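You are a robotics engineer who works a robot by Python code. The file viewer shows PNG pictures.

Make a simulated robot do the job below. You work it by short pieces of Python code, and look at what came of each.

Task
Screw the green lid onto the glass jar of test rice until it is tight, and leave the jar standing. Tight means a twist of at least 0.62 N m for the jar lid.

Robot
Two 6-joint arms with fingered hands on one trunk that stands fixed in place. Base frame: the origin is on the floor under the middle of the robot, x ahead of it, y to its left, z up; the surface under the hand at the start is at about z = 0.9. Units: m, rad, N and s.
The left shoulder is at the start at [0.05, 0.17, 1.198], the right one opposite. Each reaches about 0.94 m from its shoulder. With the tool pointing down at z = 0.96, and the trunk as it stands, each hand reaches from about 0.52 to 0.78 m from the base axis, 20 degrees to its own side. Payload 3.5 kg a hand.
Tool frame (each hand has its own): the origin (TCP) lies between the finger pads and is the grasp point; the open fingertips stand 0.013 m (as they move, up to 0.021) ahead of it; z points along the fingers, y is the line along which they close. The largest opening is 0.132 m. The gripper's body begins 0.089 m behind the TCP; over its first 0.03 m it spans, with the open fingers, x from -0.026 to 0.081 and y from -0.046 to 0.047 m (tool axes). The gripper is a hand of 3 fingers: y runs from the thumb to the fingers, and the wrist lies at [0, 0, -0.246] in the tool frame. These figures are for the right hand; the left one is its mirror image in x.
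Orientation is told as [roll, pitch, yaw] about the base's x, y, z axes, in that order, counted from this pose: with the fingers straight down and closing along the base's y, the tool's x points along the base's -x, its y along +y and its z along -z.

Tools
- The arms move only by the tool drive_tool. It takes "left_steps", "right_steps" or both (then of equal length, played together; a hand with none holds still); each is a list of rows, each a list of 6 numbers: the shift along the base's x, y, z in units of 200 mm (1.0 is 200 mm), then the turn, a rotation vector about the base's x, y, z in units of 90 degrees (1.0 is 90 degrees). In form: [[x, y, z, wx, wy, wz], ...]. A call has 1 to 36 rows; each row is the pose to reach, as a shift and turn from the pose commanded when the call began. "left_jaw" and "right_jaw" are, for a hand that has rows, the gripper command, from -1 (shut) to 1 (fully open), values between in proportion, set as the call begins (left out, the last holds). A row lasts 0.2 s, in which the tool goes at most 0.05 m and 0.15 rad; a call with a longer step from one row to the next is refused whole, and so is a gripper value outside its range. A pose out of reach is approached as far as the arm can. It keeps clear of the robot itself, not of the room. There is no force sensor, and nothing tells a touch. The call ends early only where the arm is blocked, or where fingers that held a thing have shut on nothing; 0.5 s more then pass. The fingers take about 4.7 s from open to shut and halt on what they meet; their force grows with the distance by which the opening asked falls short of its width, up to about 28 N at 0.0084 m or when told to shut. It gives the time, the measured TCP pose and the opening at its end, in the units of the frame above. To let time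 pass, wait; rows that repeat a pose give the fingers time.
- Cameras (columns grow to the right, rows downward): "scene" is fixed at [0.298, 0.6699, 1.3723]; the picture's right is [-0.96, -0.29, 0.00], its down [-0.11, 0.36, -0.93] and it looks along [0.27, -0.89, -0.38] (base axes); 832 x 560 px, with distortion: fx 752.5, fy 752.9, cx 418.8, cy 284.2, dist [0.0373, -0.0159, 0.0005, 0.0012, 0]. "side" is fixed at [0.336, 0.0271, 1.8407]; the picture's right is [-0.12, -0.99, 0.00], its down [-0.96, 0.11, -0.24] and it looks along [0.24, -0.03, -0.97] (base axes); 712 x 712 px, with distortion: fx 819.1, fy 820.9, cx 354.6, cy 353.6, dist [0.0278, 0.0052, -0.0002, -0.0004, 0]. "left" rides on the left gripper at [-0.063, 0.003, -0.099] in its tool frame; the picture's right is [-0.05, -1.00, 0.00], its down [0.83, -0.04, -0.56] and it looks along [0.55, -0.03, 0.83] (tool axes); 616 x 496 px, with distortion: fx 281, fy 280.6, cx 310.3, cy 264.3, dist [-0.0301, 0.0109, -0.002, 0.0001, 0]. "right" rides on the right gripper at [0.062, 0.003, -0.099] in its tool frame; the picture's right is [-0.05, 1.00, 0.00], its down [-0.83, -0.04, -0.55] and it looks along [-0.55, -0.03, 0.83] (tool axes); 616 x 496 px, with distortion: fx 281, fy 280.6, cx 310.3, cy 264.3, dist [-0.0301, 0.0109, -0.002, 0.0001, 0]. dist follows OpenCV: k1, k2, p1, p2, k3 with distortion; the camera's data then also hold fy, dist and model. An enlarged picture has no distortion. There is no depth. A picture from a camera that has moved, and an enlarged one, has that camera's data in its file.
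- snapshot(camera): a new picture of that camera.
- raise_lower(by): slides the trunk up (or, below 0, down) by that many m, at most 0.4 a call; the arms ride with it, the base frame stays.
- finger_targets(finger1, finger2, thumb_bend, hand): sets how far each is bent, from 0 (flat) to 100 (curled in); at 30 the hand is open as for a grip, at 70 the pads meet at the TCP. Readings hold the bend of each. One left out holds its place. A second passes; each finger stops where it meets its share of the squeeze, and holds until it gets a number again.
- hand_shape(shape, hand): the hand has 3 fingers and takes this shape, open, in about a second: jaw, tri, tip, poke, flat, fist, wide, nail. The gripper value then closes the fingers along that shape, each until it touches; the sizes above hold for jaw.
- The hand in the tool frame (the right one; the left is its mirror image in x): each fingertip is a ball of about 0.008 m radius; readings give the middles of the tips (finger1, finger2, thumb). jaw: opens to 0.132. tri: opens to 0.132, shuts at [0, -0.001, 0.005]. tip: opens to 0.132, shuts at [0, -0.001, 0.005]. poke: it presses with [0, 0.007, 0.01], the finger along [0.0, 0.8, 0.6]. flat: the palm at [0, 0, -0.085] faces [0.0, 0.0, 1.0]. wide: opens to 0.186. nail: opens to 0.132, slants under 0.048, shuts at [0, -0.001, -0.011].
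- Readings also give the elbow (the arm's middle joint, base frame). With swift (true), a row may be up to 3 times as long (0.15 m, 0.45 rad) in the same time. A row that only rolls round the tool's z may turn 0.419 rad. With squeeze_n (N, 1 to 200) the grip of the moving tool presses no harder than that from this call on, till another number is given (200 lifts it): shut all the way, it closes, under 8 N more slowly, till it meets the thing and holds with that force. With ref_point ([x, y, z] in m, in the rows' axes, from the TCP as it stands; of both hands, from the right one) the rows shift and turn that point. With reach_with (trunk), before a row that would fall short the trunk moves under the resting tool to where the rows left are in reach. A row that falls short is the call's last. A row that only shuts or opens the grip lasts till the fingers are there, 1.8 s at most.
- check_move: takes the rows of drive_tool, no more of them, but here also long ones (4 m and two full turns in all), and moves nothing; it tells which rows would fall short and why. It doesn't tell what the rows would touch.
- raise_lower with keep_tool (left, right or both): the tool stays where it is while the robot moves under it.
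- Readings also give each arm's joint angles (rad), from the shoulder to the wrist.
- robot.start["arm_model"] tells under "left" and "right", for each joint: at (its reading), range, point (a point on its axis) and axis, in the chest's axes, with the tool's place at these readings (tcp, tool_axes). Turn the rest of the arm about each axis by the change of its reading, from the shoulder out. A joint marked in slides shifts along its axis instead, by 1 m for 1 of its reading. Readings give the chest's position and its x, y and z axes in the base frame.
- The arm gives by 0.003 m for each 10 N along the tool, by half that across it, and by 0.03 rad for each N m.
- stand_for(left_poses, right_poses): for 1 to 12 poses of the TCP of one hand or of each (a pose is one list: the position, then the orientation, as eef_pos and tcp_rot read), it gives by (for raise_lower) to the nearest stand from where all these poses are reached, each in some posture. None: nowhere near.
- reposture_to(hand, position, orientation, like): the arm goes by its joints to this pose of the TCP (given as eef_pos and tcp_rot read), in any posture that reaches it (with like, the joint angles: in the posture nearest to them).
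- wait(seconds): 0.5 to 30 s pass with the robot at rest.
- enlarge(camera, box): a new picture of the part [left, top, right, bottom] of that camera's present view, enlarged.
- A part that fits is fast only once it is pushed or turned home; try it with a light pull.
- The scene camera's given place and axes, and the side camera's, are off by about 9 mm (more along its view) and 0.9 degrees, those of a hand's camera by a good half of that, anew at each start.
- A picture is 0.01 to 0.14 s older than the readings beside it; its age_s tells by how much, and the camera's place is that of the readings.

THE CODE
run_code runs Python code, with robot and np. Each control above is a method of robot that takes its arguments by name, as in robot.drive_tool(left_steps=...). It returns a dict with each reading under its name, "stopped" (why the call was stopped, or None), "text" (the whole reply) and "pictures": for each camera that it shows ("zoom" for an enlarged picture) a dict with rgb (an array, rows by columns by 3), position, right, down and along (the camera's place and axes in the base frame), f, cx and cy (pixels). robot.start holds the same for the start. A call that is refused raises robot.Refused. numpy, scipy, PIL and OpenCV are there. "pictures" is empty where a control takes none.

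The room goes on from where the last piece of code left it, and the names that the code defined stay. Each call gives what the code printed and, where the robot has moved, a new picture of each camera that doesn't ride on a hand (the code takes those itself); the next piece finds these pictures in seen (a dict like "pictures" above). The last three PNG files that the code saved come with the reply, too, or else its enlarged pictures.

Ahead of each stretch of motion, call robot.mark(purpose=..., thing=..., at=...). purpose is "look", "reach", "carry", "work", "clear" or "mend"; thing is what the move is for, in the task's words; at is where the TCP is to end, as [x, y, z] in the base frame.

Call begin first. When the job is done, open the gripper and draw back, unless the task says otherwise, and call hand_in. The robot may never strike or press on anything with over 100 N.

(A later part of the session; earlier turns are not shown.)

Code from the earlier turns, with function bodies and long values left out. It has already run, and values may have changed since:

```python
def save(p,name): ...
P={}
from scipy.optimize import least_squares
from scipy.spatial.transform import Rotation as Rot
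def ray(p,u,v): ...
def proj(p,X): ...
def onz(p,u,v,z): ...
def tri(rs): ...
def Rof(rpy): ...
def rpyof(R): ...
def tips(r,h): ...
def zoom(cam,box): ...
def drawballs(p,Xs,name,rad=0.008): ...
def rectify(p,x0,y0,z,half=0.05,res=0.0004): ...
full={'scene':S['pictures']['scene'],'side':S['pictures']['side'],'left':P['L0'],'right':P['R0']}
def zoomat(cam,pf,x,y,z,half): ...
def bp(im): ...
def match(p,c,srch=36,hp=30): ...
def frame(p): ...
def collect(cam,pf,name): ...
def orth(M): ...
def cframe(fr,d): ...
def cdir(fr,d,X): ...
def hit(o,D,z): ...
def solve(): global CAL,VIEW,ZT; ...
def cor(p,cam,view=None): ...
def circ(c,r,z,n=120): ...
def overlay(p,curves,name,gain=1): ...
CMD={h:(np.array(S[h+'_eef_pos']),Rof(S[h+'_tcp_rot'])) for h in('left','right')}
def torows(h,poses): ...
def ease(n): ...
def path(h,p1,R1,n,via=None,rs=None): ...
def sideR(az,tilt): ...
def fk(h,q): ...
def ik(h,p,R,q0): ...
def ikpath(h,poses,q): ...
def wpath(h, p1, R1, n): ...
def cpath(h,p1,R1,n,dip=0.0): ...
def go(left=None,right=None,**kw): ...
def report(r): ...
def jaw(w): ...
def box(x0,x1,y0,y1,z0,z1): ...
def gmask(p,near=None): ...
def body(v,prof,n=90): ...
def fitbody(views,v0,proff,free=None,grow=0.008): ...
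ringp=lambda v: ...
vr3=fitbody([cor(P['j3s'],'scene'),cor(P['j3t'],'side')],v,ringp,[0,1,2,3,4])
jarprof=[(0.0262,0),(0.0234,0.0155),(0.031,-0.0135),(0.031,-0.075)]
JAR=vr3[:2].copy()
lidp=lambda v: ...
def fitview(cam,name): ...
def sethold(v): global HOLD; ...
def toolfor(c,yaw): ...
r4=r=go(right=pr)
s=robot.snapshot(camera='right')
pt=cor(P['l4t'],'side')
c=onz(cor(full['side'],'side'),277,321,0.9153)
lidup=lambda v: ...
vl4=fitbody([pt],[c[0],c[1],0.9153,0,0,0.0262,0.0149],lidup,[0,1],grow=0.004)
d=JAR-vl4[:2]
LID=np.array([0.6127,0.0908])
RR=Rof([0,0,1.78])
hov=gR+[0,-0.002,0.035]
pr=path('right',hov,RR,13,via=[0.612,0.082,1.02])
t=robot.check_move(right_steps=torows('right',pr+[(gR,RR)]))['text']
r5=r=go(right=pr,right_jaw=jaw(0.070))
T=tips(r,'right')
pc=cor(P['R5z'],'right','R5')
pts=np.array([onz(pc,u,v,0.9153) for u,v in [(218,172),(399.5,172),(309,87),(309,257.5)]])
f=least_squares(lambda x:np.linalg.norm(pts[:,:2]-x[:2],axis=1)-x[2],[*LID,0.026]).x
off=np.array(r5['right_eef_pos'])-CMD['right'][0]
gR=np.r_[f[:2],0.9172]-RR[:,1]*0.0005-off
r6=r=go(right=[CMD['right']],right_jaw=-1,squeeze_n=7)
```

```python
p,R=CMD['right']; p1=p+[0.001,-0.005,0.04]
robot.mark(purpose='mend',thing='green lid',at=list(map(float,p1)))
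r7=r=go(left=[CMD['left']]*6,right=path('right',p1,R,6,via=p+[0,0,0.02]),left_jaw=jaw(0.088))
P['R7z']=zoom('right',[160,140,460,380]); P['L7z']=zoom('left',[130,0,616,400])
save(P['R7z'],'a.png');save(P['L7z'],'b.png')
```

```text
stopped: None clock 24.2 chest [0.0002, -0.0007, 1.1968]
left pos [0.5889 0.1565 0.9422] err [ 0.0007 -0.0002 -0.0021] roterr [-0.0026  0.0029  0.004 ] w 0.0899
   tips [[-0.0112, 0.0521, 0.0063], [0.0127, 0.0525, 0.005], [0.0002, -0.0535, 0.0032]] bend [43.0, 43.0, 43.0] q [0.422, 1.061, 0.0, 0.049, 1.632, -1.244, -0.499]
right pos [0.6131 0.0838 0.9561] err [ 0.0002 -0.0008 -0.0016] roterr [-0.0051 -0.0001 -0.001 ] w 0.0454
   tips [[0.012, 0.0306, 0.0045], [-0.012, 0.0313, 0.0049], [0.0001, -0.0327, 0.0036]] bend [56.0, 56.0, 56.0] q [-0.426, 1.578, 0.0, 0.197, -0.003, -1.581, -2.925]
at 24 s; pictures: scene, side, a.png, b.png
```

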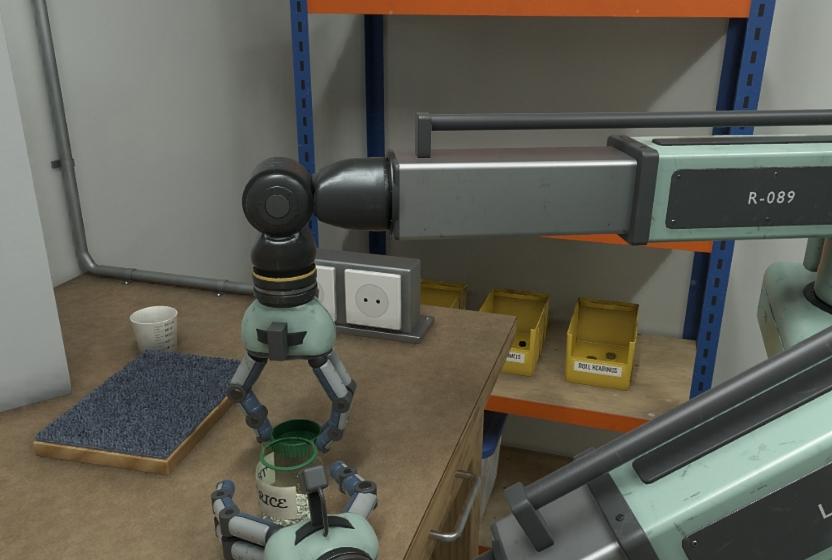

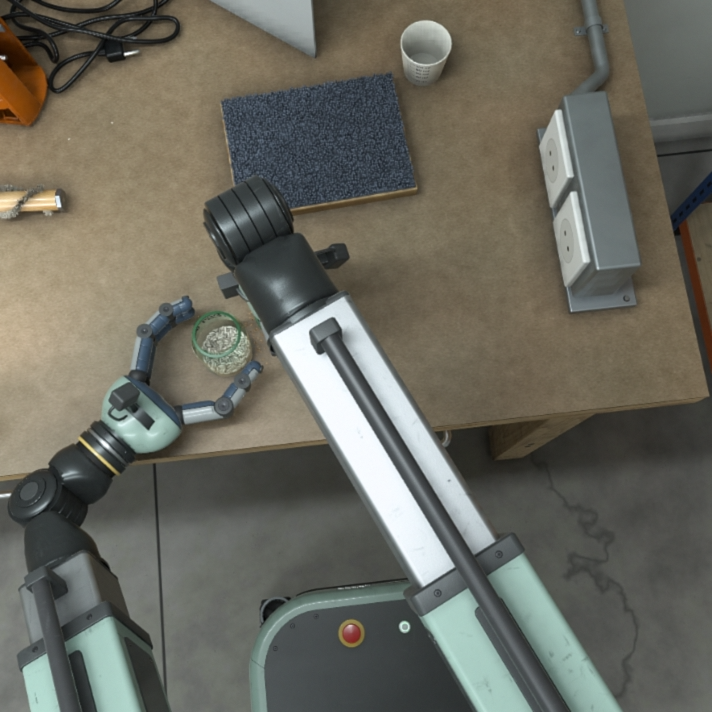

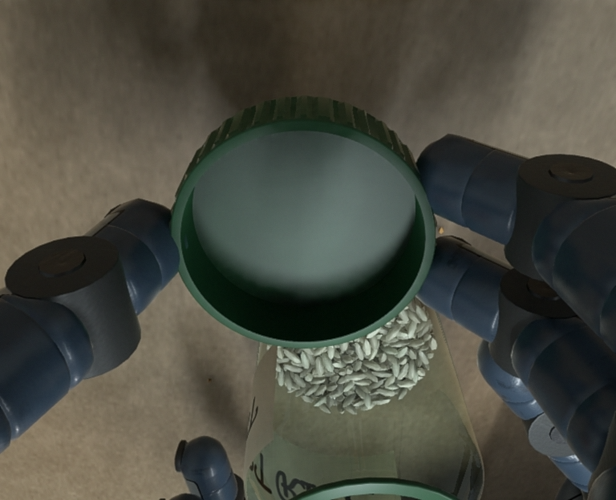

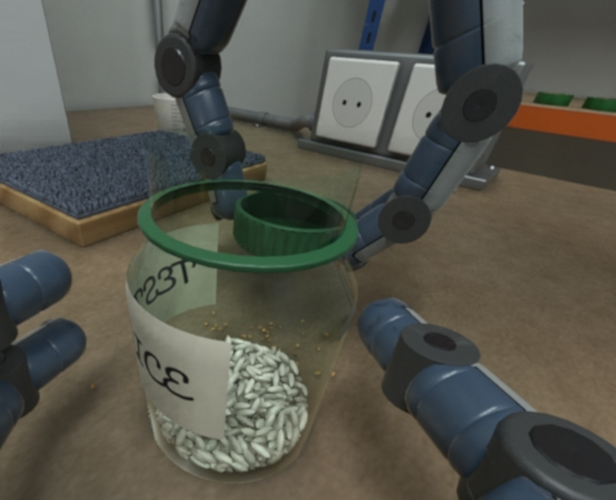

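```python
def handballs(h,w):
    sg=1 if h=='right' else -1; B=[]; y=w/2+0.008
    for x in(-0.012,0.012):
        pts=[(y,0.005),(y+0.014,-0.012),(0.6*y+0.028,-0.04),(0.028,-0.09)]
        for a,b in zip(pts,pts[1:]):
            for s in(0,.33,.66): B.append((x,*(np.array(a)*(1-s)+np.array(b)*s),0.011))
    pts=[(-y,0.007),(-y-0.004,-0.014),(-0.6*y-0.03,-0.04),(-0.028,-0.09)]
    for a,b in zip(pts,pts[1:]):
        for s in(0,.33,.66): B.append((0,*(np.array(a)*(1-s)+np.array(b)*s),0.012))
    B+=[(0,yy,-0.11,0.03) for yy in(-0.02,0,0.02)]+[(0,0,z,0.034) for z in(-0.14,-0.17,-0.2)]+[(0,0,-0.246,0.048)]
    B+=[(sg*0.066,0,-0.108,0.02),(sg*0.04,0,-0.11,0.015),(-sg*0.036,0,-0.108,0.014),(-sg*0.036,0,-0.124,0.014)]
    return np.array(B)
def wb(h,pose,w):
    B=handballs(h,w); return pose[0]+B[:,:3]@pose[1].T,B[:,3]
def clear(pl,pr,wl,wr):
    for i,(a,b) in enumerate(zip(pl,pr)):
        XL,rl=wb('left',a,wl);XR,rr=wb('right',b,wr)
        cyl=lambda X,r_,c,R_,top:(np.hypot(np.maximum(np.linalg.norm(X[:,:2]-c,axis=1)-R_,0),np.maximum(X[:,2]-top,0))-r_).min()
        sock=(np.linalg.norm(np.maximum(np.maximum(np.array([0.56,-0.35,0.9])-XR,XR-np.array([0.82,-0.24,1.0])),0),axis=1)-rr).min()
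        print(i,'hands %.3f Ljar %.3f Rjar %.3f tripod %.3f socket %.3f table %.3f %.3f'%((np.linalg.norm(XL[:,None]-XR,axis=2)-rl[:,None]-rr).min(),cyl(XL,rl,JAR,0.031,0.995),cyl(XR,rr,JAR,0.031,0.995),cyl(XL,rl,np.array([0.525,0.478]),0.05,1.15),sock,(XL[:,2]-rl).min()-ZT,(XR[:,2]-rr).min()-ZT))
def steps(h,poses):
    d=np.diff(np.vstack([np.zeros(6),torows(h,poses)]),axis=0); return np.linalg.norm(d[:,:3],axis=1).max()*.2,np.linalg.norm(d[:,3:],axis=1).max()*np.pi/2
H=np.array([0.555,0.055,1.09])
RRh=np.array([[-1,0,0],[0,0,1],[0,1,0]],float).T
RLh=sideR(-np.pi/2,0)
n=22
pr=path('right',H,RRh,n,via=[0.61,0.03,1.04])
sm=lambda s,a:(lambda t:t*t*(3-2*t))(np.clip((s-a)/(1-a),0,1))
pl=path('left',H+[0,0.075,0],RLh,n,via=[0.555,0.18,1.08],rs=lambda s:sm(s,0.15))
clear(pl,pr,0.09,0.047)
print(ikpath('right',pr,np.array(r7['right_joint angles']))[::3]);print(ikpath('left',pl,np.array(r7['left_joint angles']))[::3])
print(steps('left',pl),steps('right',pr))
print(robot.check_move(left_steps=torows('left',pl+[(H+[0,0.012,0],RLh)]),right_steps=torows('right',pr+pr[-1:]))['text'])
```

```text
0 hands 0.017 Ljar 0.006 Rjar 0.023 tripod 0.074 socket 0.243 table 0.012 0.042
1 hands 0.020 Ljar 0.006 Rjar 0.024 tripod 0.074 socket 0.236 table 0.021 0.046
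2 hands 0.024 Ljar 0.007 Rjar 0.026 tripod 0.074 socket 0.228 table 0.030 0.050
3 hands 0.028 Ljar 0.008 Rjar 0.028 tripod 0.075 socket 0.220 table 0.040 0.055
4 hands 0.032 Ljar 0.010 Rjar 0.030 tripod 0.075 socket 0.212 table 0.050 0.060
5 hands 0.037 Ljar 0.011 Rjar 0.033 tripod 0.073 socket 0.203 table 0.060 0.066
6 hands 0.042 Ljar 0.010 Rjar 0.037 tripod 0.067 socket 0.195 table 0.071 0.071
7 hands 0.047 Ljar 0.012 Rjar 0.043 tripod 0.059 socket 0.187 table 0.080 0.077
8 hands 0.053 Ljar 0.017 Rjar 0.051 tripod 0.048 socket 0.180 table 0.089 0.083
9 hands 0.059 Ljar 0.024 Rjar 0.059 tripod 0.035 socket 0.173 table 0.098 0.089
10 hands 0.064 Ljar 0.031 Rjar 0.068 tripod 0.022 socket 0.168 table 0.105 0.094
11 hands 0.069 Ljar 0.038 Rjar 0.069 tripod 0.009 socket 0.165 table 0.112 0.100
12 hands 0.073 Ljar 0.045 Rjar 0.070 tripod -0.002 socket 0.148 table 0.118 0.106
13 hands 0.073 Ljar 0.051 Rjar 0.070 tripod -0.009 socket 0.131 table 0.123 0.111
14 hands 0.073 Ljar 0.056 Rjar 0.071 tripod -0.013 socket 0.115 table 0.127 0.117
15 hands 0.072 Ljar 0.061 Rjar 0.071 tripod -0.013 socket 0.101 table 0.131 0.120
16 hands 0.068 Ljar 0.064 Rjar 0.072 tripod -0.010 socket 0.089 table 0.133 0.121
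17 hands 0.065 Ljar 0.067 Rjar 0.073 tripod -0.006 socket 0.079 table 0.135 0.123
18 hands 0.062 Ljar 0.069 Rjar 0.075 tripod -0.002 socket 0.070 table 0.137 0.124
19 hands 0.060 Ljar 0.070 Rjar 0.076 tripod 0.002 socket 0.063 table 0.138 0.126
20 hands 0.058 Ljar 0.071 Rjar 0.077 tripod 0.006 socket 0.058 table 0.139 0.127
21 hands 0.057 Ljar 0.070 Rjar 0.079 tripod 0.008 socket 0.055 table 0.140 0.129
[[-0.4046  1.5865  0.      0.2016  0.0404 -1.607  -2.9103]
 [-0.3224  1.6031  0.      0.2155  0.211  -1.7096 -2.8265]
 [-0.2216  1.6027 -0.      0.2273  0.442  -1.8149 -2.6801]
 [-0.1216  1.5767  0.      0.2274  0.7132 -1.8818 -2.4753]
 [-0.039   1.5279  0.      0.2093  0.9924 -1.882  -2.2439]
 [ 0.0158  1.4665 -0.      0.1745  1.2408 -1.8155 -2.0326]
 [ 0.0403  1.4058 -0.      0.1324  1.4339 -1.7108 -1.8753]
 [ 0.0421  1.3598 -0.      0.097   1.562  -1.6122 -1.782 ]]
[[ 0.428   1.0755 -0.      0.0456  1.6234 -1.2531 -0.4876]
 [ 0.4433  1.1243  0.      0.0292  1.6005 -1.2647 -0.4357]
 [ 0.4639  1.1908 -0.      0.0217  1.5609 -1.3272 -0.3655]
 [ 0.4825  1.2646  0.      0.043   1.5124 -1.5019 -0.2945]
 [ 0.4727  1.3219 -0.      0.0822  1.4879 -1.7102 -0.2486]
 [ 0.4393  1.3553  0.      0.1174  1.484  -1.8693 -0.2256]
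 [ 0.4065  1.3704  0.      0.1348  1.4875 -1.9441 -0.2154]
 [ 0.3878  1.3749 -0.      0.1363  1.4914 -1.951  -0.211 ]]
(np.float64(0.010962369598712001), np.float64(0.07320803941672414)) (np.float64(0.008623649231501896), np.float64(0.12587720503675012))
every row is in reach
left fingertips at the last pose, as now bent (base frame): [[0.607, 0.061, 1.1], [0.607, 0.062, 1.076], [0.502, 0.063, 1.089]]
right fingertips at the last pose, as now bent (base frame): [[0.543, 0.06, 1.12], [0.567, 0.06, 1.12], [0.555, 0.059, 1.057]]
at 24 s; pictures: scene, side
```

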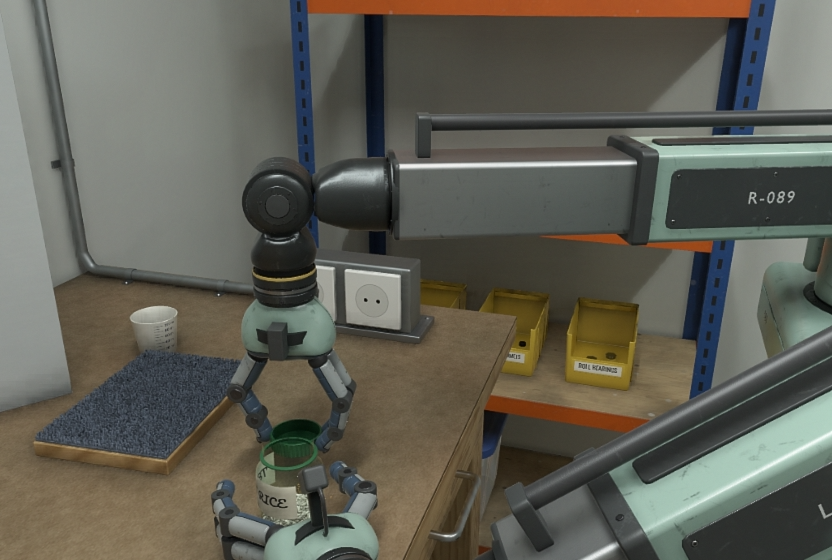

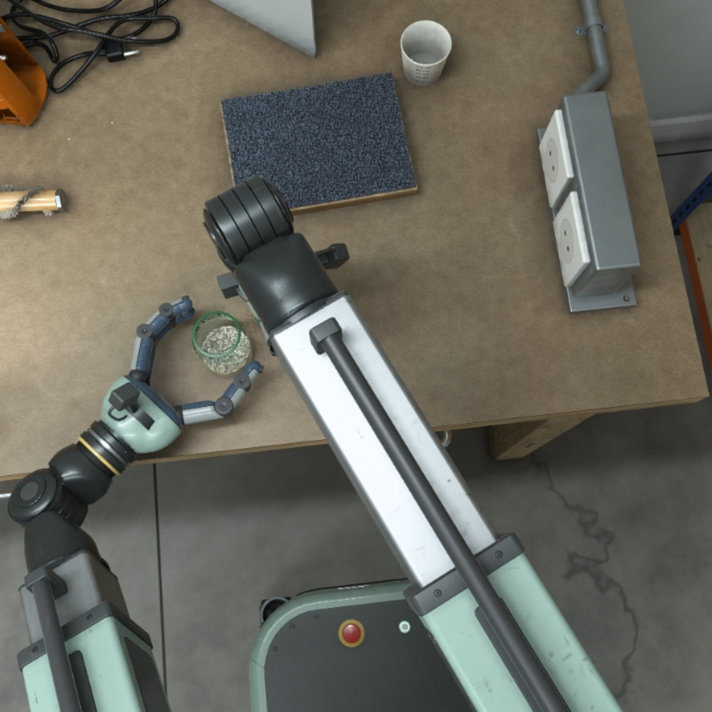

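```python
def clear(pl,pr,wl,wr,show=False):
    out=[]
    for i,(a,b) in enumerate(zip(pl,pr)):
        XL,rl=wb('left',a,wl);XR,rr=wb('right',b,wr)
        cyl=lambda X,r_,c,R_,top:(np.hypot(np.maximum(np.linalg.norm(X[:,:2]-c,axis=1)-R_,0),np.maximum(X[:,2]-top,0))-r_).min()
        sock=(np.linalg.norm(np.maximum(np.maximum(np.array([0.56,-0.35,0.9])-XR,XR-np.array([0.82,-0.24,1.0])),0),axis=1)-rr).min()
        out.append([(np.linalg.norm(XL[:,None]-XR,axis=2)-rl[:,None]-rr).min(),cyl(XL,rl,JAR,0.031,0.995),cyl(XR,rr,JAR,0.031,0.995),cyl(XL,rl,np.array([0.525,0.478]),0.05,1.15),sock,(XL[:,2]-rl).min()-ZT,(XR[:,2]-rr).min()-ZT])
    out=np.array(out)
    if show: print(out)
    print('hands Ljar Rjar tripod socket tableL tableR',out.min(0)); return out.min(0)
H=np.array([0.54,0.02,1.10]); Rz=Rot.from_rotvec([0,0,np.radians(12)]).as_matrix()
RRh=Rz@np.array([[-1,0,0],[0,0,1],[0,1,0]],float).T; RLh=Rz@sideR(-np.pi/2,0)
n=22
pr=path('right',H,RRh,n,via=[0.61,0.01,1.04])
pl=path('left',H-RLh[:,2]*0.065,RLh,n,via=[0.575,0.185,1.08],rs=lambda s:sm(s,0.3))
c=clear(pl,pr,0.09,0.047,True)
print(ikpath('right',pr,np.array(r7['right_joint angles']))[::3]);print(ikpath('left',pl,np.array(r7['left_joint angles']))[::3])
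print(steps('left',pl),steps('right',pr))
t=robot.check_move(left_steps=torows('left',pl+[(H-RLh[:,2]*0.012,RLh)]),right_steps=torows('right',pr+pr[-1:]))['text']; print(t)
assert 'every row is in reach' in t and c[0]>0.012 and c[1]>0.004 and c[2]>0.015 and c[3]>0.04 and c[4]>0.035
robot.mark(purpose='mend',thing='green lid',at=list(map(float,H)))
r8=r=go(pl,pr)
P['L8']=robot.snapshot(camera='left')['pictures']['left'];P['R8']=robot.snapshot(camera='right')['pictures']['right']
save(P['L8'],'a.png');save(P['R8'],'b.png')
```

```text
[[0.0178 0.0049 0.0238 0.0732 0.2421 0.0123 0.0416]
 [0.0215 0.0045 0.0269 0.0726 0.2349 0.0206 0.0454]
 [0.0258 0.0044 0.0304 0.0722 0.2267 0.0298 0.0499]
 [0.0304 0.0047 0.0342 0.0722 0.2179 0.0398 0.0548]
 [0.0351 0.0056 0.0381 0.0727 0.2085 0.0504 0.0601]
 [0.0395 0.0075 0.0426 0.0738 0.199  0.0612 0.0657]
 [0.0434 0.0131 0.0488 0.0756 0.1896 0.0721 0.0715]
 [0.047  0.0145 0.0565 0.0774 0.1805 0.0827 0.0775]
 [0.0508 0.0192 0.0652 0.0761 0.1719 0.0927 0.0837]
 [0.0546 0.0256 0.0745 0.0719 0.1642 0.1018 0.09  ]
 [0.0584 0.033  0.084  0.0657 0.1574 0.1099 0.0964]
 [0.062  0.0409 0.0874 0.0584 0.1518 0.1171 0.1028]
 [0.0651 0.0485 0.0903 0.0511 0.1474 0.1234 0.1092]
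 [0.0677 0.0554 0.0931 0.0449 0.1355 0.1289 0.1156]
 [0.0681 0.0614 0.096  0.0407 0.1199 0.1335 0.1218]
 [0.0663 0.0665 0.0988 0.039  0.1058 0.1373 0.126 ]
 [0.0639 0.0708 0.1017 0.0398 0.0932 0.1406 0.1282]
 [0.0612 0.0744 0.1046 0.0427 0.0822 0.1432 0.1304]
 [0.0583 0.0754 0.1074 0.0472 0.0728 0.1454 0.1327]
 [0.0555 0.0752 0.1101 0.0526 0.065  0.1472 0.1349]
 [0.053  0.0756 0.1126 0.0582 0.0587 0.1486 0.1369]
 [0.0493 0.0762 0.1147 0.0636 0.0539 0.1496 0.1387]]
hands Ljar Rjar tripod socket tableL tableR [0.0178 0.0044 0.0238 0.039  0.0539 0.0123 0.0416]
[[-0.4044  1.5865 -0.      0.2021  0.0371 -1.6106 -2.9145]
 [-0.3217  1.6038  0.      0.2185  0.1928 -1.7307 -2.8474]
 [-0.2204  1.6055 -0.      0.2349  0.4041 -1.8648 -2.7196]
 [-0.1187  1.5836  0.      0.2417  0.6591 -1.9723 -2.5264]
 [-0.0309  1.5409 -0.      0.2313  0.9342 -2.0207 -2.2899]
 [ 0.0346  1.4867  0.      0.2034  1.1892 -2.002  -2.0572]
 [ 0.0751  1.433   0.      0.1659  1.3881 -1.9382 -1.8732]
 [ 0.0937  1.3919  0.      0.1325  1.5153 -1.8692 -1.758 ]]
[[ 0.4275  1.0765 -0.      0.0464  1.6233 -1.2526 -0.4865]
 [ 0.4397  1.1284 -0.      0.0327  1.6008 -1.2613 -0.4315]
 [ 0.4468  1.1904 -0.      0.015   1.5782 -1.2668 -0.3664]
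 [ 0.4518  1.2542 -0.      0.0083  1.5503 -1.3291 -0.3009]
 [ 0.4488  1.3076  0.      0.0264  1.5284 -1.4939 -0.2528]
 [ 0.42    1.3395  0.      0.0468  1.527  -1.6435 -0.2287]
 [ 0.3801  1.3535  0.      0.0521  1.5343 -1.7116 -0.2189]
 [ 0.3485  1.357  -0.      0.0432  1.5411 -1.7069 -0.2157]]
(np.float64(0.011114081827478514), np.float64(0.06276581325526383)) (np.float64(0.009966172207697452), np.float64(0.11879530466668953))
every row is in reach
left fingertips at the last pose, as now bent (base frame): [[0.59, 0.037, 1.11], [0.59, 0.038, 1.086], [0.487, 0.017, 1.099]]
right fingertips at the last pose, as now bent (base frame): [[0.527, 0.023, 1.13], [0.551, 0.028, 1.13], [0.539, 0.024, 1.067]]
Traceback (most recent call last):
  File "code25", line 21, in <module>
    assert 'every row is in reach' in t and c[0]>0.012 and c[1]>0.004 and c[2]>0.015 and c[3]>0.04 and c[4]>0.035
           ^^^^^^^^^^^^^^^^^^^^^^^^^^^^^^^^^^^^^^^^^^^^^^^^^^^^^^^^^^^^^^^^^^^^^^^^^^^^^^^^^^^^^^^^^^^^^^^^^^^^^^
AssertionError
at 24 s; pictures: scene, side
```

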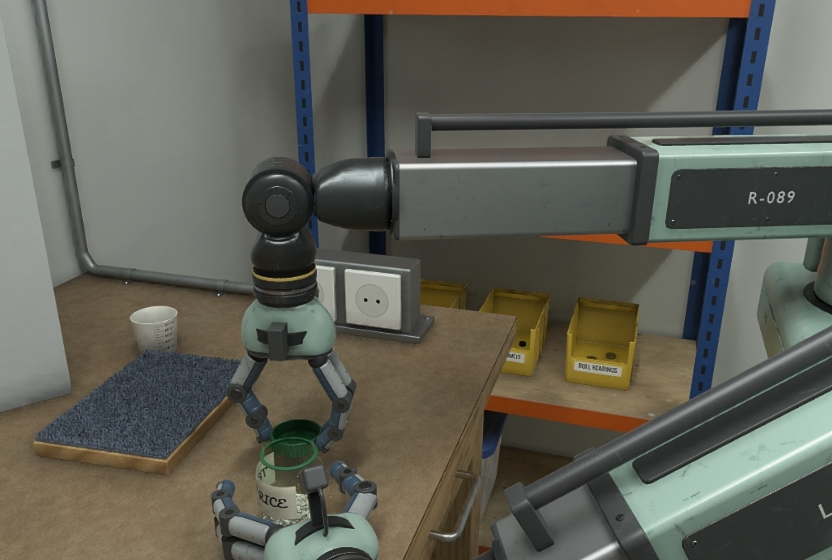

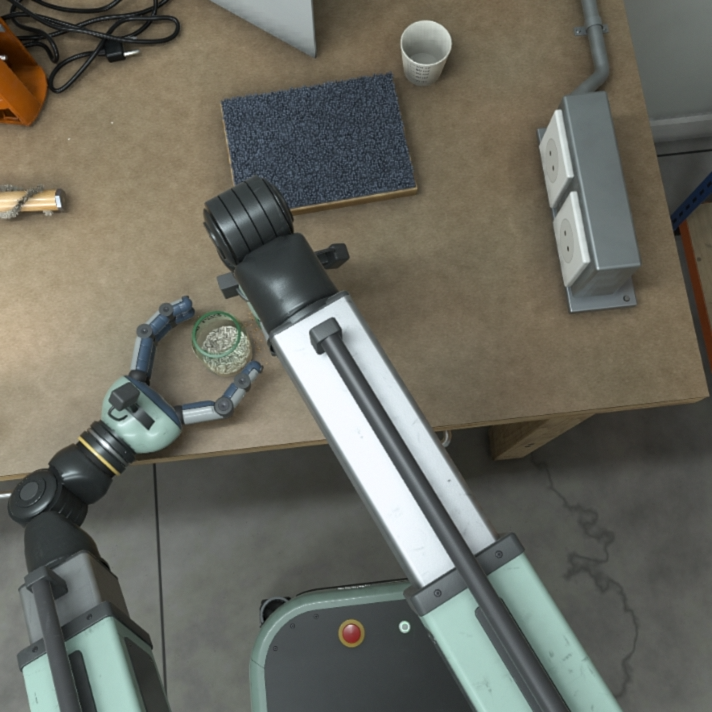

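```python
H=np.array([0.545,0.01,1.10]); Rz=Rot.from_rotvec([0,0,np.radians(8)]).as_matrix()
RRh=Rz@np.array([[-1,0,0],[0,0,1],[0,1,0]],float).T; RLh=Rz@sideR(-np.pi/2,0)
n=20
pr=path('right',H,RRh,n,via=[0.62,0.0,1.03])
pl=path('left',H-RLh[:,2]*0.06,RLh,n,via=[0.565,0.165,1.08],rs=lambda s:sm(s,0.26))
c=clear(pl,pr,0.09,0.047)
QR=ikpath('right',pr,np.array(r7['right_joint angles']));QL=ikpath('left',pl,np.array(r7['left_joint angles']))
print(QR.min(0),QR.max(0),QL.min(0),QL.max(0),steps('left',pl),steps('right',pr))
t=robot.check_move(left_steps=torows('left',pl+[(H-RLh[:,2]*0.012,RLh)]),right_steps=torows('right',pr+pr[-1:]))['text']; print(t)
assert 'every row is in reach' in t and c[0]>0.012 and c[1]>0.005 and c[2]>0.015 and c[3]>0.035 and c[4]>0.035 and QR[:,5].min()>-2.0 and QL[:,3].min()>0.002
robot.mark(purpose='mend',thing='green lid',at=list(map(float,H)))
r8=r=go(pl,pr)
P['L8']=robot.snapshot(camera='left')['pictures']['left'];P['R8']=robot.snapshot(camera='right')['pictures']['right']
save(P['L8'],'a.png');save(P['R8'],'b.png')
```

```text
hands Ljar Rjar tripod socket tableL tableR [0.0181 0.0051 0.0246 0.0421 0.0522 0.0131 0.0414]
[-0.4004  1.3885 -0.      0.1222  0.0424 -1.9936 -2.9133] [ 0.1201  1.602   0.      0.2407  1.5227 -1.6119 -1.7593] [ 0.3069  1.077  -0.      0.005   1.5224 -1.7437 -0.4861] [ 0.4315  1.3667  0.      0.0693  1.6239 -1.2512 -0.2069] (np.float64(0.012454178455758167), np.float64(0.07431947344625266)) (np.float64(0.010961497483221162), np.float64(0.13317191875745238))
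every row is in reach
left fingertips at the last pose, as now bent (base frame): [[0.596, 0.023, 1.11], [0.596, 0.025, 1.086], [0.492, 0.01, 1.099]]
right fingertips at the last pose, as now bent (base frame): [[0.532, 0.014, 1.13], [0.556, 0.017, 1.13], [0.544, 0.014, 1.067]]
stopped: None clock 28.8 chest [0.0002, -0.0011, 1.1968]
left pos [0.5353 0.0686 1.0998] err [-0.0013 -0.0008 -0.0002] roterr [0.0033 0.0082 0.0032] w 0.0899
   tips [[-0.0112, 0.0521, 0.0063], [0.0127, 0.0525, 0.005], [0.0002, -0.0535, 0.0032]] bend [43.0, 43.0, 43.0] q [0.305, 1.367, 0.0, 0.063, 1.532, -1.73, -0.201]
right pos [0.5446 0.0099 1.0997] err [-0.0004 -0.0001 -0.0003] roterr [0.001  0.0012 0.0054] w 0.0454
   tips [[0.012, 0.0306, 0.0045], [-0.012, 0.0313, 0.0049], [0.0001, -0.0327, 0.0036]] bend [56.0, 56.0, 56.0] q [0.119, 1.388, 0.0, 0.122, 1.524, -1.831, -1.759]
at 29 s; pictures: scene, side, a.png, b.png
```

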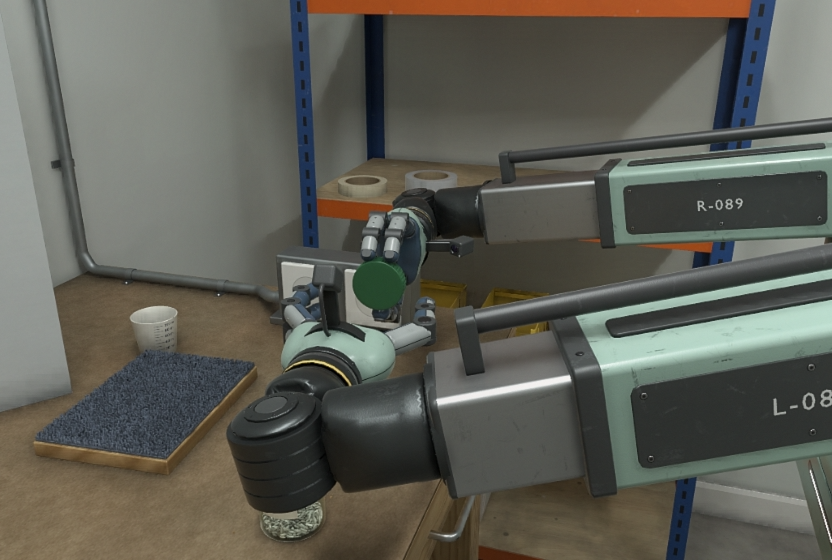

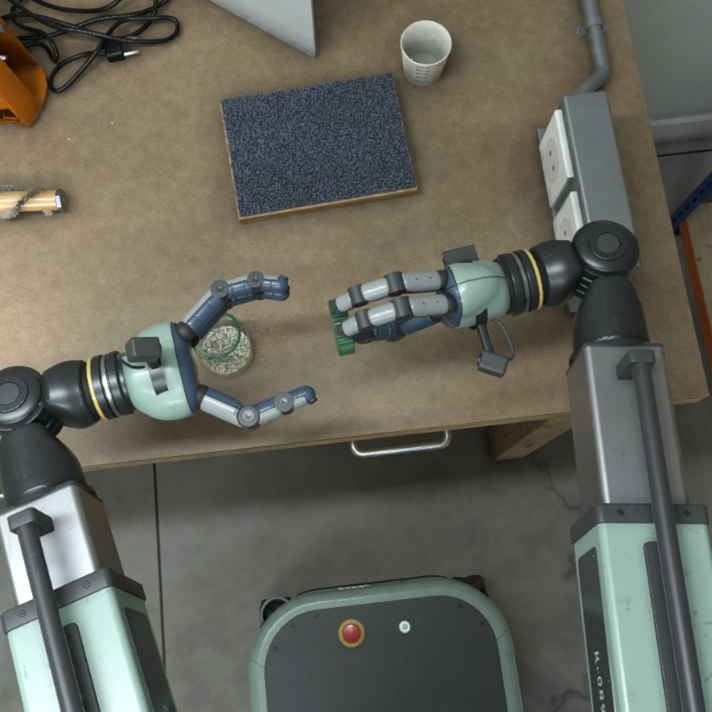

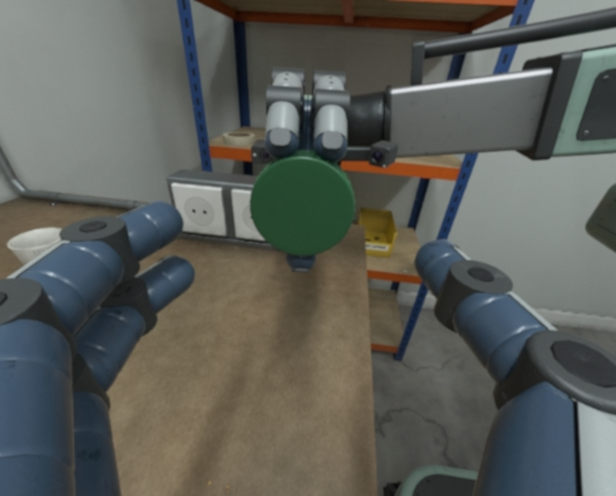

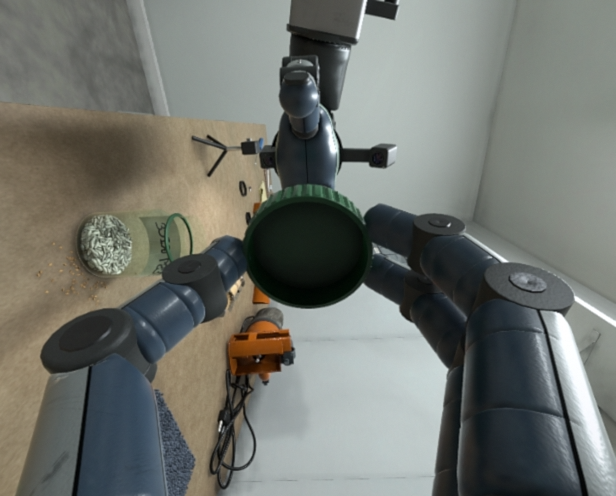

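```python
P['S8z']=zoom('scene',[280,225,450,340]);P['T8z']=zoom('side',[245,265,395,415]);P['L8z']=zoom('left',[130,110,480,310]);P['R8z']=zoom('right',[200,40,420,330])
BASE=np.eye(3)
def body(v,prof,n=90):
    R=BASE@Rot.from_rotvec([v[3],v[4],0]).as_matrix()
    return np.vstack([circ((0,0),r_,z_,n) for r_,z_ in prof])@R.T+v[:3]
collect('left',P['L8'],'L8');fitview('left','L8')
BASE=RRh.copy()
v0=np.r_[H+RRh[:,2]*0.016,0,0,0.0264,0.0149]
vl8=fitbody([cor(P['S8z'],'scene'),cor(P['T8z'],'side')],v0,lidp,[0,1,2,3,4],grow=0.005)
fitbody([cor(P['S8z'],'scene'),cor(P['T8z'],'side'),cor(P['L8z'],'left','L8')],v0,lidp,[0,1,2,3,4],grow=0.005)
def ballpts(p,Xs,rad=0.008):
    out=[]
    for X in Xs:
        d=X-p['position'];d/=np.linalg.norm(d);a=np.cross(d,p['down']);a/=np.linalg.norm(a);b=np.cross(d,a);t=np.linspace(0,2*np.pi,30)
        out.append(X+rad*(np.outer(np.cos(t),a)+np.outer(np.sin(t),b)))
    return np.vstack(out)
T=tips(r8,'left'); print(T)
for p,n_ in((cor(P['S8z'],'scene'),'a'),(cor(P['T8z'],'side'),'b'),(cor(P['L8z'],'left','L8'),'c')): overlay(p,[body(vl8,lidp(vl8)[::3]),ballpts(p,T)],n_+'.png',1.4)
print('lid top in left tool',(vl8[:3]-r8['left_eef_pos'])@Rof(r8['left_tcp_rot']))
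```

```text
L8 44
L8 [-0.0006 -0.0012  0.0006] [-0.0021  0.0008  0.0014] 0.02735373518481513
[ 0.5425  0.0261  1.102  -0.01   -0.018   0.0264  0.0149] res mm [0.1708 0.4753]
[ 0.5425  0.0261  1.102  -0.0126 -0.0171  0.0264  0.0149] res mm [0.1816 0.5234 0.2209]
[[0.5879 0.0697 1.1106]
 [0.5879 0.0712 1.0867]
 [0.4828 0.0578 1.1   ]]
lid top in left tool [-0.0024  0.001   0.0431]
at 29 s; pictures: a.png, b.png, c.png
```

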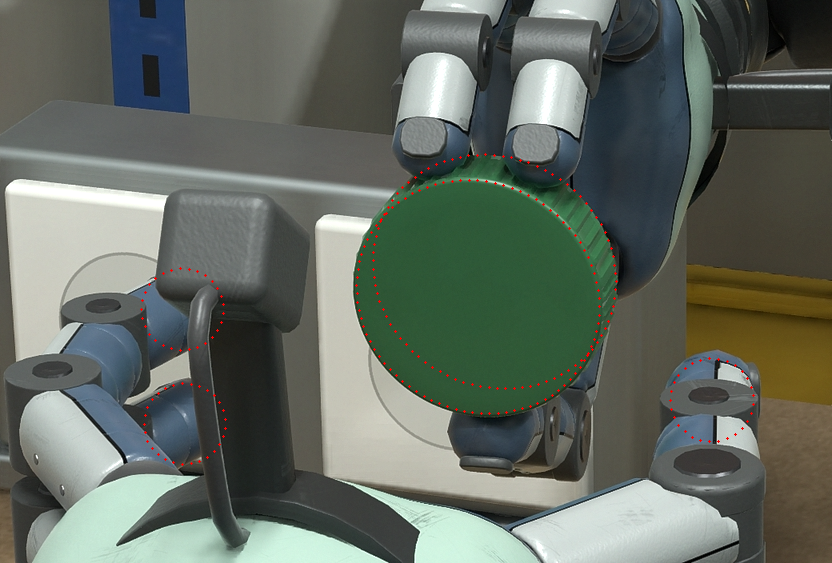

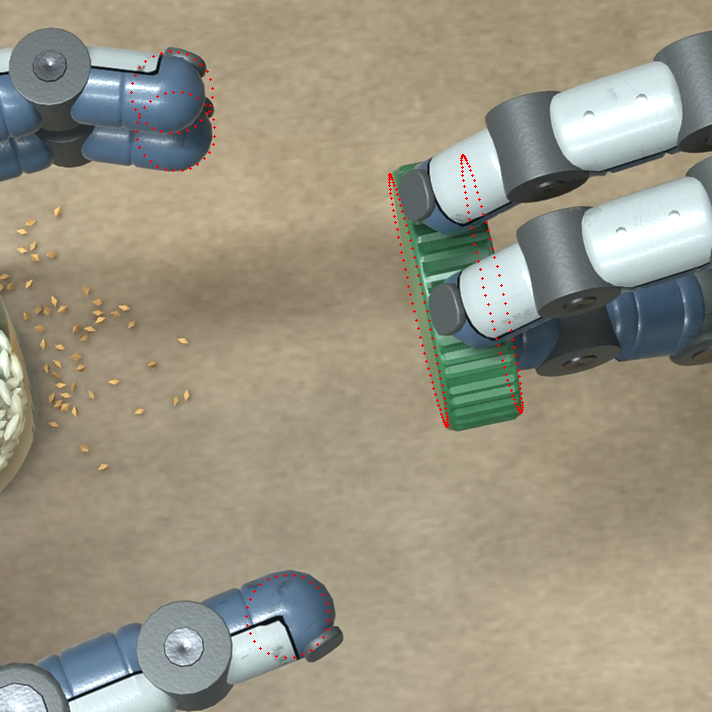

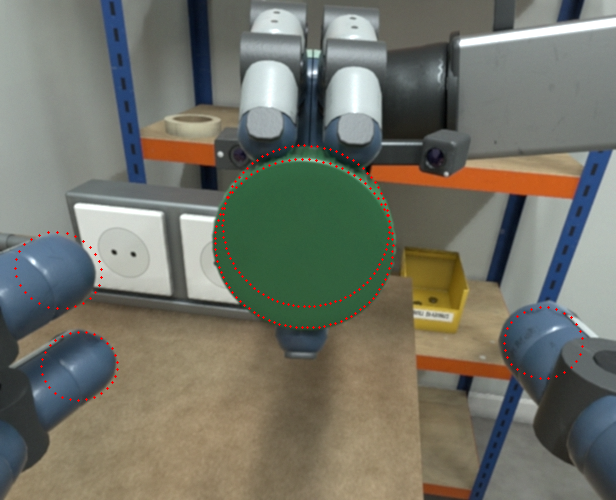

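```python
Rm=Rof(r8['left_tcp_rot']); ax=-(BASE@Rot.from_rotvec([-0.008,-0.010,0]).as_matrix())[:,2]
dw=np.cross(Rm[:,2],ax); print(dw)
p1=CMD['left'][0]+Rm@np.array([-0.0017,0.0005,0.046]); R1=Rot.from_rotvec(dw).as_matrix()@CMD['left'][1]
pl=path('left',p1,R1,6); clear(pl,[CMD['right']]*6,0.047,0.047)
robot.mark(purpose='mend',thing='green lid',at=list(map(float,p1)))
r9=r=go(left=pl,left_jaw=jaw(0.062))
P['S9z']=zoom('scene',[300,225,470,340]);P['T9z']=zoom('side',[275,265,405,395]);P['L9z']=zoom('left',[150,130,480,380])
save(P['S9z'],'a.png');save(P['T9z'],'b.png');save(P['L9z'],'c.png')
```

```text
[ 0.0036  0.0006 -0.0132]
hands Ljar Rjar tripod socket tableL tableR [0.0052 0.0614 0.121  0.0737 0.0522 0.1499 0.1387]
stopped: None clock 30.5 chest [0.0003, -0.0012, 1.1968]
left pos [0.5436 0.0239 1.1027] err [-0.0001 -0.0001  0.0012] roterr [-0.0002  0.0076  0.0063] w 0.0613
   tips [[-0.0119, 0.0387, 0.0052], [0.0113, 0.0381, 0.0051], [0.0001, -0.0406, 0.0033]] bend [51.0, 52.0, 51.0] q [0.209, 1.372, 0.0, 0.061, 1.552, -1.644, -0.192]
right pos [0.5448 0.0097 1.0999] err [-0.0002 -0.0003 -0.0001] roterr [0.001  0.0012 0.0054] w 0.0454
   tips [[0.012, 0.0306, 0.0045], [-0.012, 0.0313, 0.0049], [0.0001, -0.0327, 0.0036]] bend [56.0, 56.0, 56.0] q [0.119, 1.388, 0.0, 0.122, 1.524, -1.831, -1.759]
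at 31 s; pictures: scene, side, a.png, b.png, c.png
```

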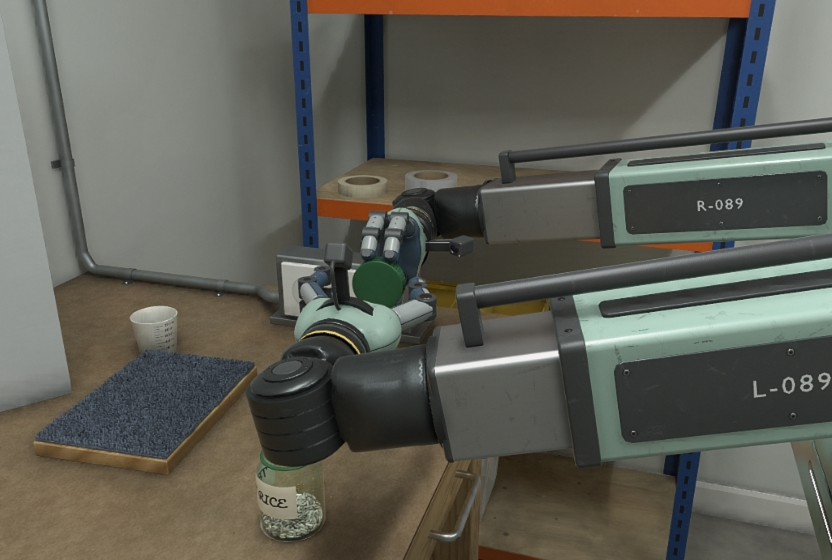

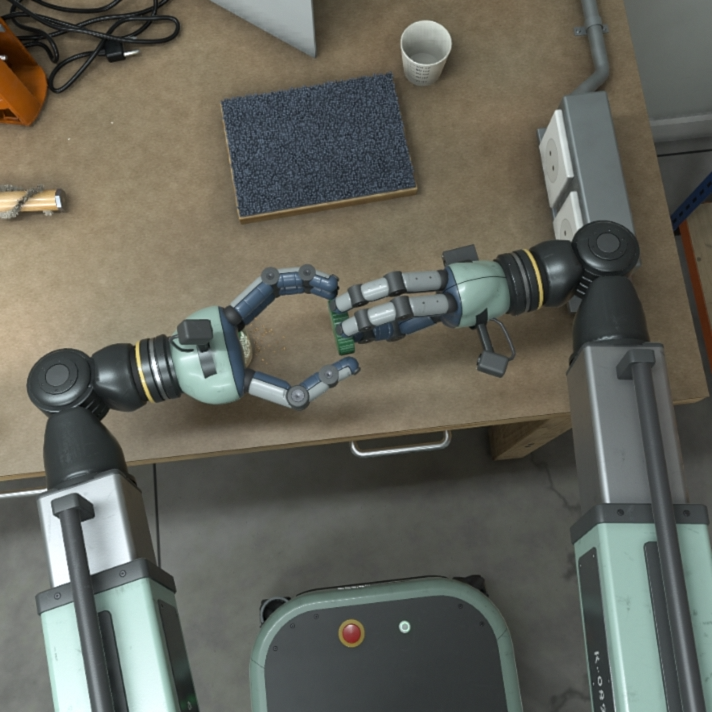

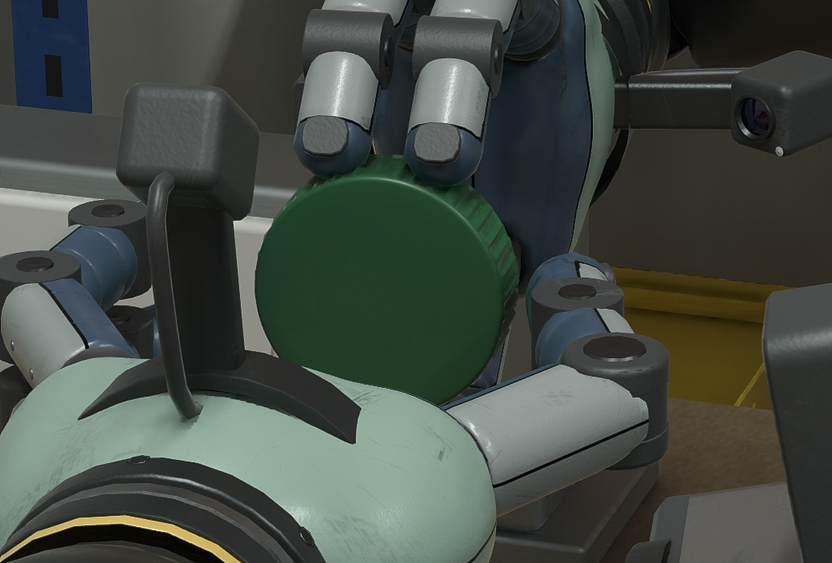

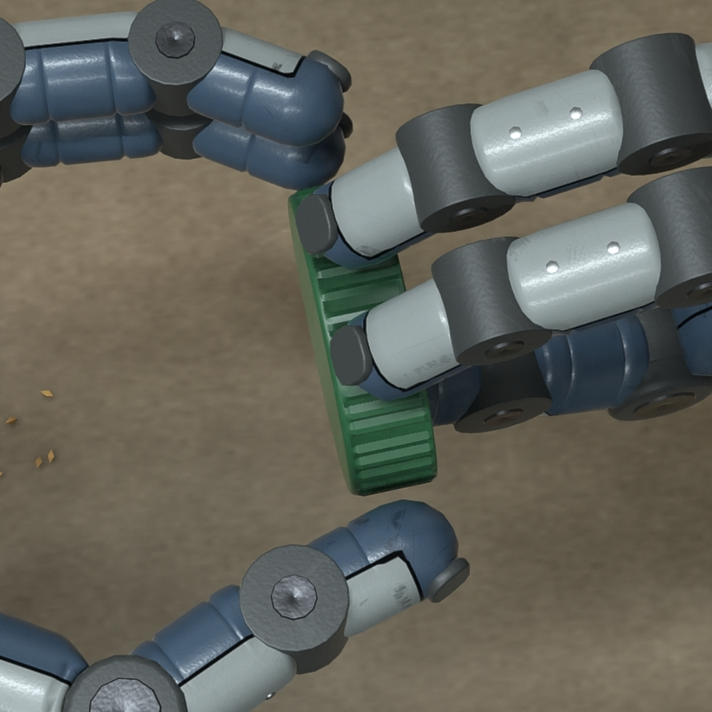

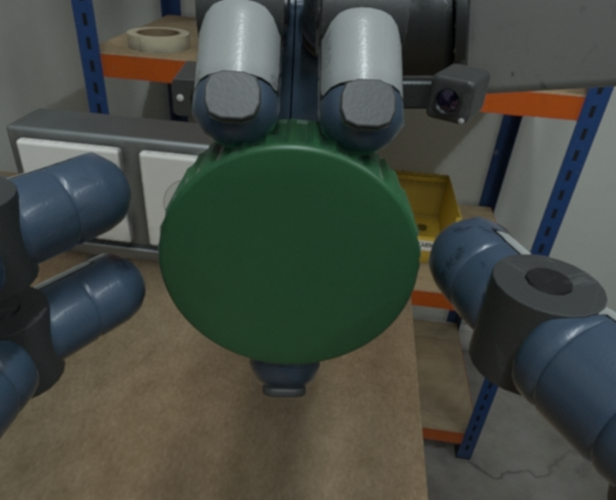

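```python
p,R=CMD['left']; p1=p+R@np.array([0.0003,-0.002,0.0015])
r10=r=go(left=[(p1,R)]*3,left_jaw=-1,squeeze_n=7)
P['T10z']=zoom('side',[275,265,405,395]);P['L10z']=zoom('left',[150,130,480,380]);P['R10z']=zoom('right',[160,120,460,380])
save(P['R10z'],'a.png');save(P['T10z'],'b.png');save(P['L10z'],'c.png')
```

```text
stopped: None clock 31.7 chest [0.0003, -0.0012, 1.1968]
left pos [0.543  0.0221 1.0999] err [ 0.0011 -0.0001 -0.0013] roterr [-0.0001  0.0075  0.0053] w 0.0457
   tips [[-0.0118, 0.031, 0.005], [0.0119, 0.0307, 0.0055], [0.0003, -0.0315, 0.0034]] bend [56.0, 56.0, 56.0] q [0.206, 1.37, 0.0, 0.059, 1.552, -1.641, -0.195]
right pos [0.5449 0.0099 1.0999] err [-0.0001 -0.0001 -0.0001] roterr [0.001  0.0012 0.0054] w 0.0454
   tips [[0.012, 0.0306, 0.0045], [-0.012, 0.0313, 0.0049], [0.0001, -0.0327, 0.0036]] bend [56.0, 56.0, 56.0] q [0.119, 1.388, 0.0, 0.124, 1.524, -1.831, -1.759]
at 32 s; pictures: scene, side, a.png, b.png, c.png
```

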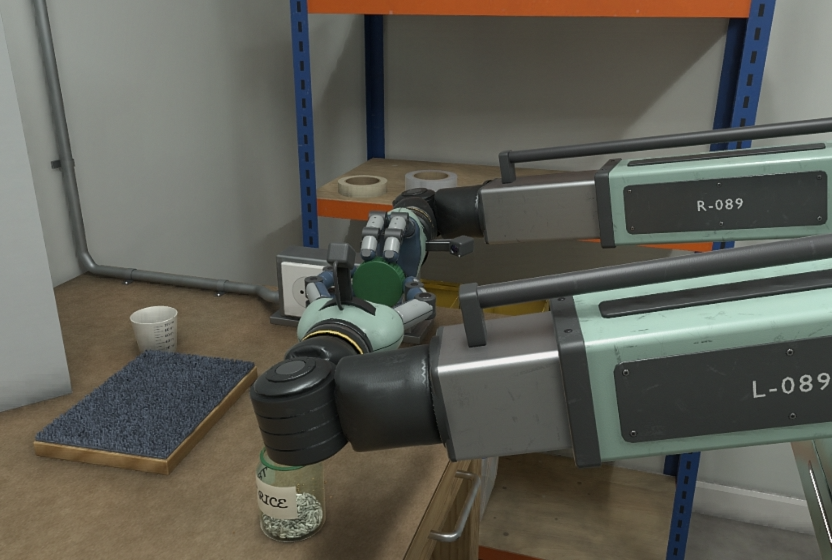

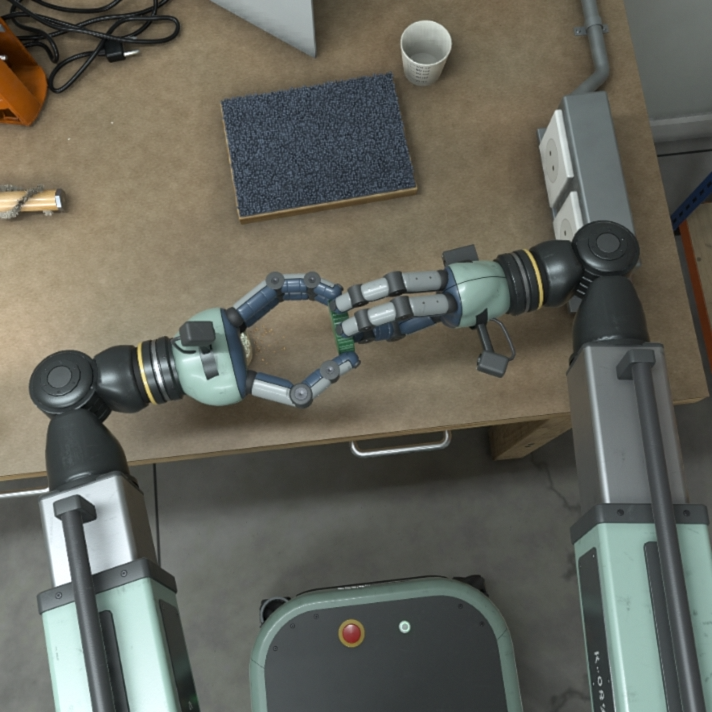

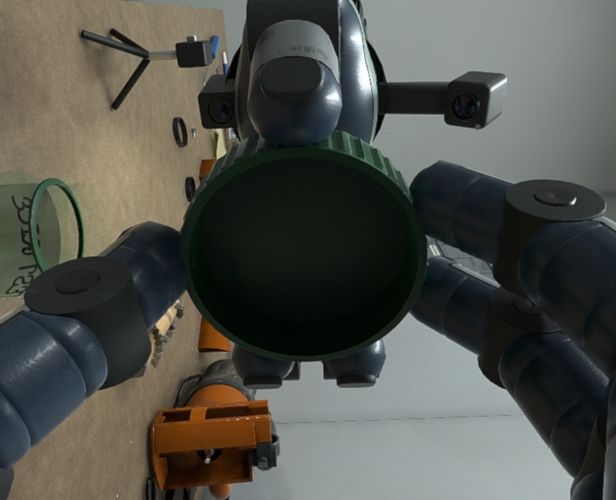

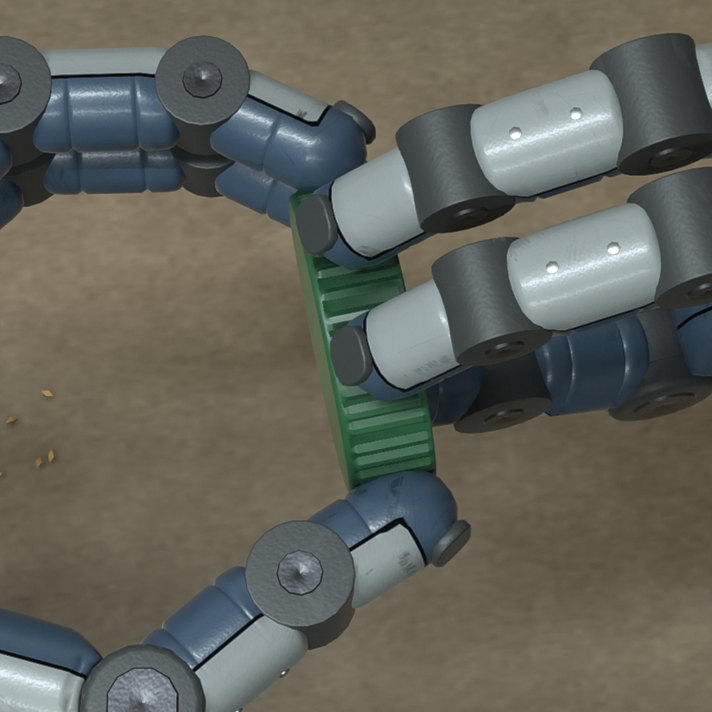

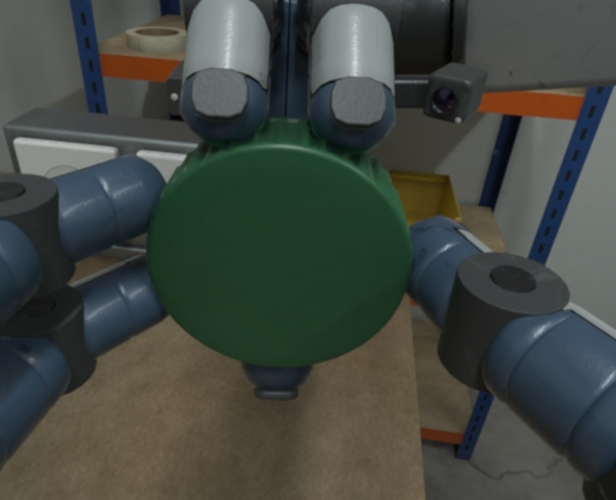

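```python
p,R=CMD['right']; p1=p-R[:,2]*0.05
robot.mark(purpose='mend',thing='green lid',at=list(map(float,p1)))
r11=r=go(right=[(p,R)]*2+path('right',p1,R,5),right_jaw=jaw(0.092))
P['T11z']=zoom('side',[275,265,405,395]);P['L11z']=zoom('left',[150,130,480,380]);P['R11z']=zoom('right',[200,80,420,280]);P['S11z']=zoom('scene',[300,225,470,340])
save(P['R11z'],'a.png');save(P['T11z'],'b.png');save(P['L11z'],'c.png')
vl11=fitbody([cor(P['S11z'],'scene'),cor(P['T11z'],'side')],vl8,lidp,[0,1,2,3,4],grow=0.005)
fitbody([cor(P['S11z'],'scene'),cor(P['T11z'],'side'),cor(P['R11z'],'right')],vl8,lidp,[0,1,2,3,4],grow=0.005)
```

```text
stopped: None clock 34.7 chest [0.0003, -0.0012, 1.1968]
left pos [0.5431 0.0222 1.0999] err [ 0.0012 -0.     -0.0013] roterr [-0.      0.0075  0.0083] w 0.0451
   tips [[-0.0118, 0.031, 0.005], [0.0119, 0.0307, 0.0055], [-0.0001, -0.0304, 0.0037]] bend [56.0, 56.0, 56.0] q [0.208, 1.37, 0.0, 0.059, 1.552, -1.641, -0.195]
right pos [ 0.5523 -0.0393  1.0991] err [ 0.0003  0.0002 -0.0009] roterr [0.001  0.0012 0.0054] w 0.0908
   tips [[0.0112, 0.0542, 0.0054], [-0.0119, 0.0538, 0.0052], [0.0001, -0.0548, 0.0034]] bend [42.0, 42.0, 43.0] q [0.208, 1.391, 0.0, 0.138, 1.508, -1.918, -1.761]
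[ 0.5435  0.026   1.102   0.0002 -0.0286  0.0264  0.0149] res mm [0.3078 0.375 ]
[ 0.5432  0.0268  1.1011 -0.0815 -0.0486  0.0264  0.0149] res mm [1.3797 0.7082 0.4813]
at 35 s; pictures: scene, side, a.png, b.png, c.png
```

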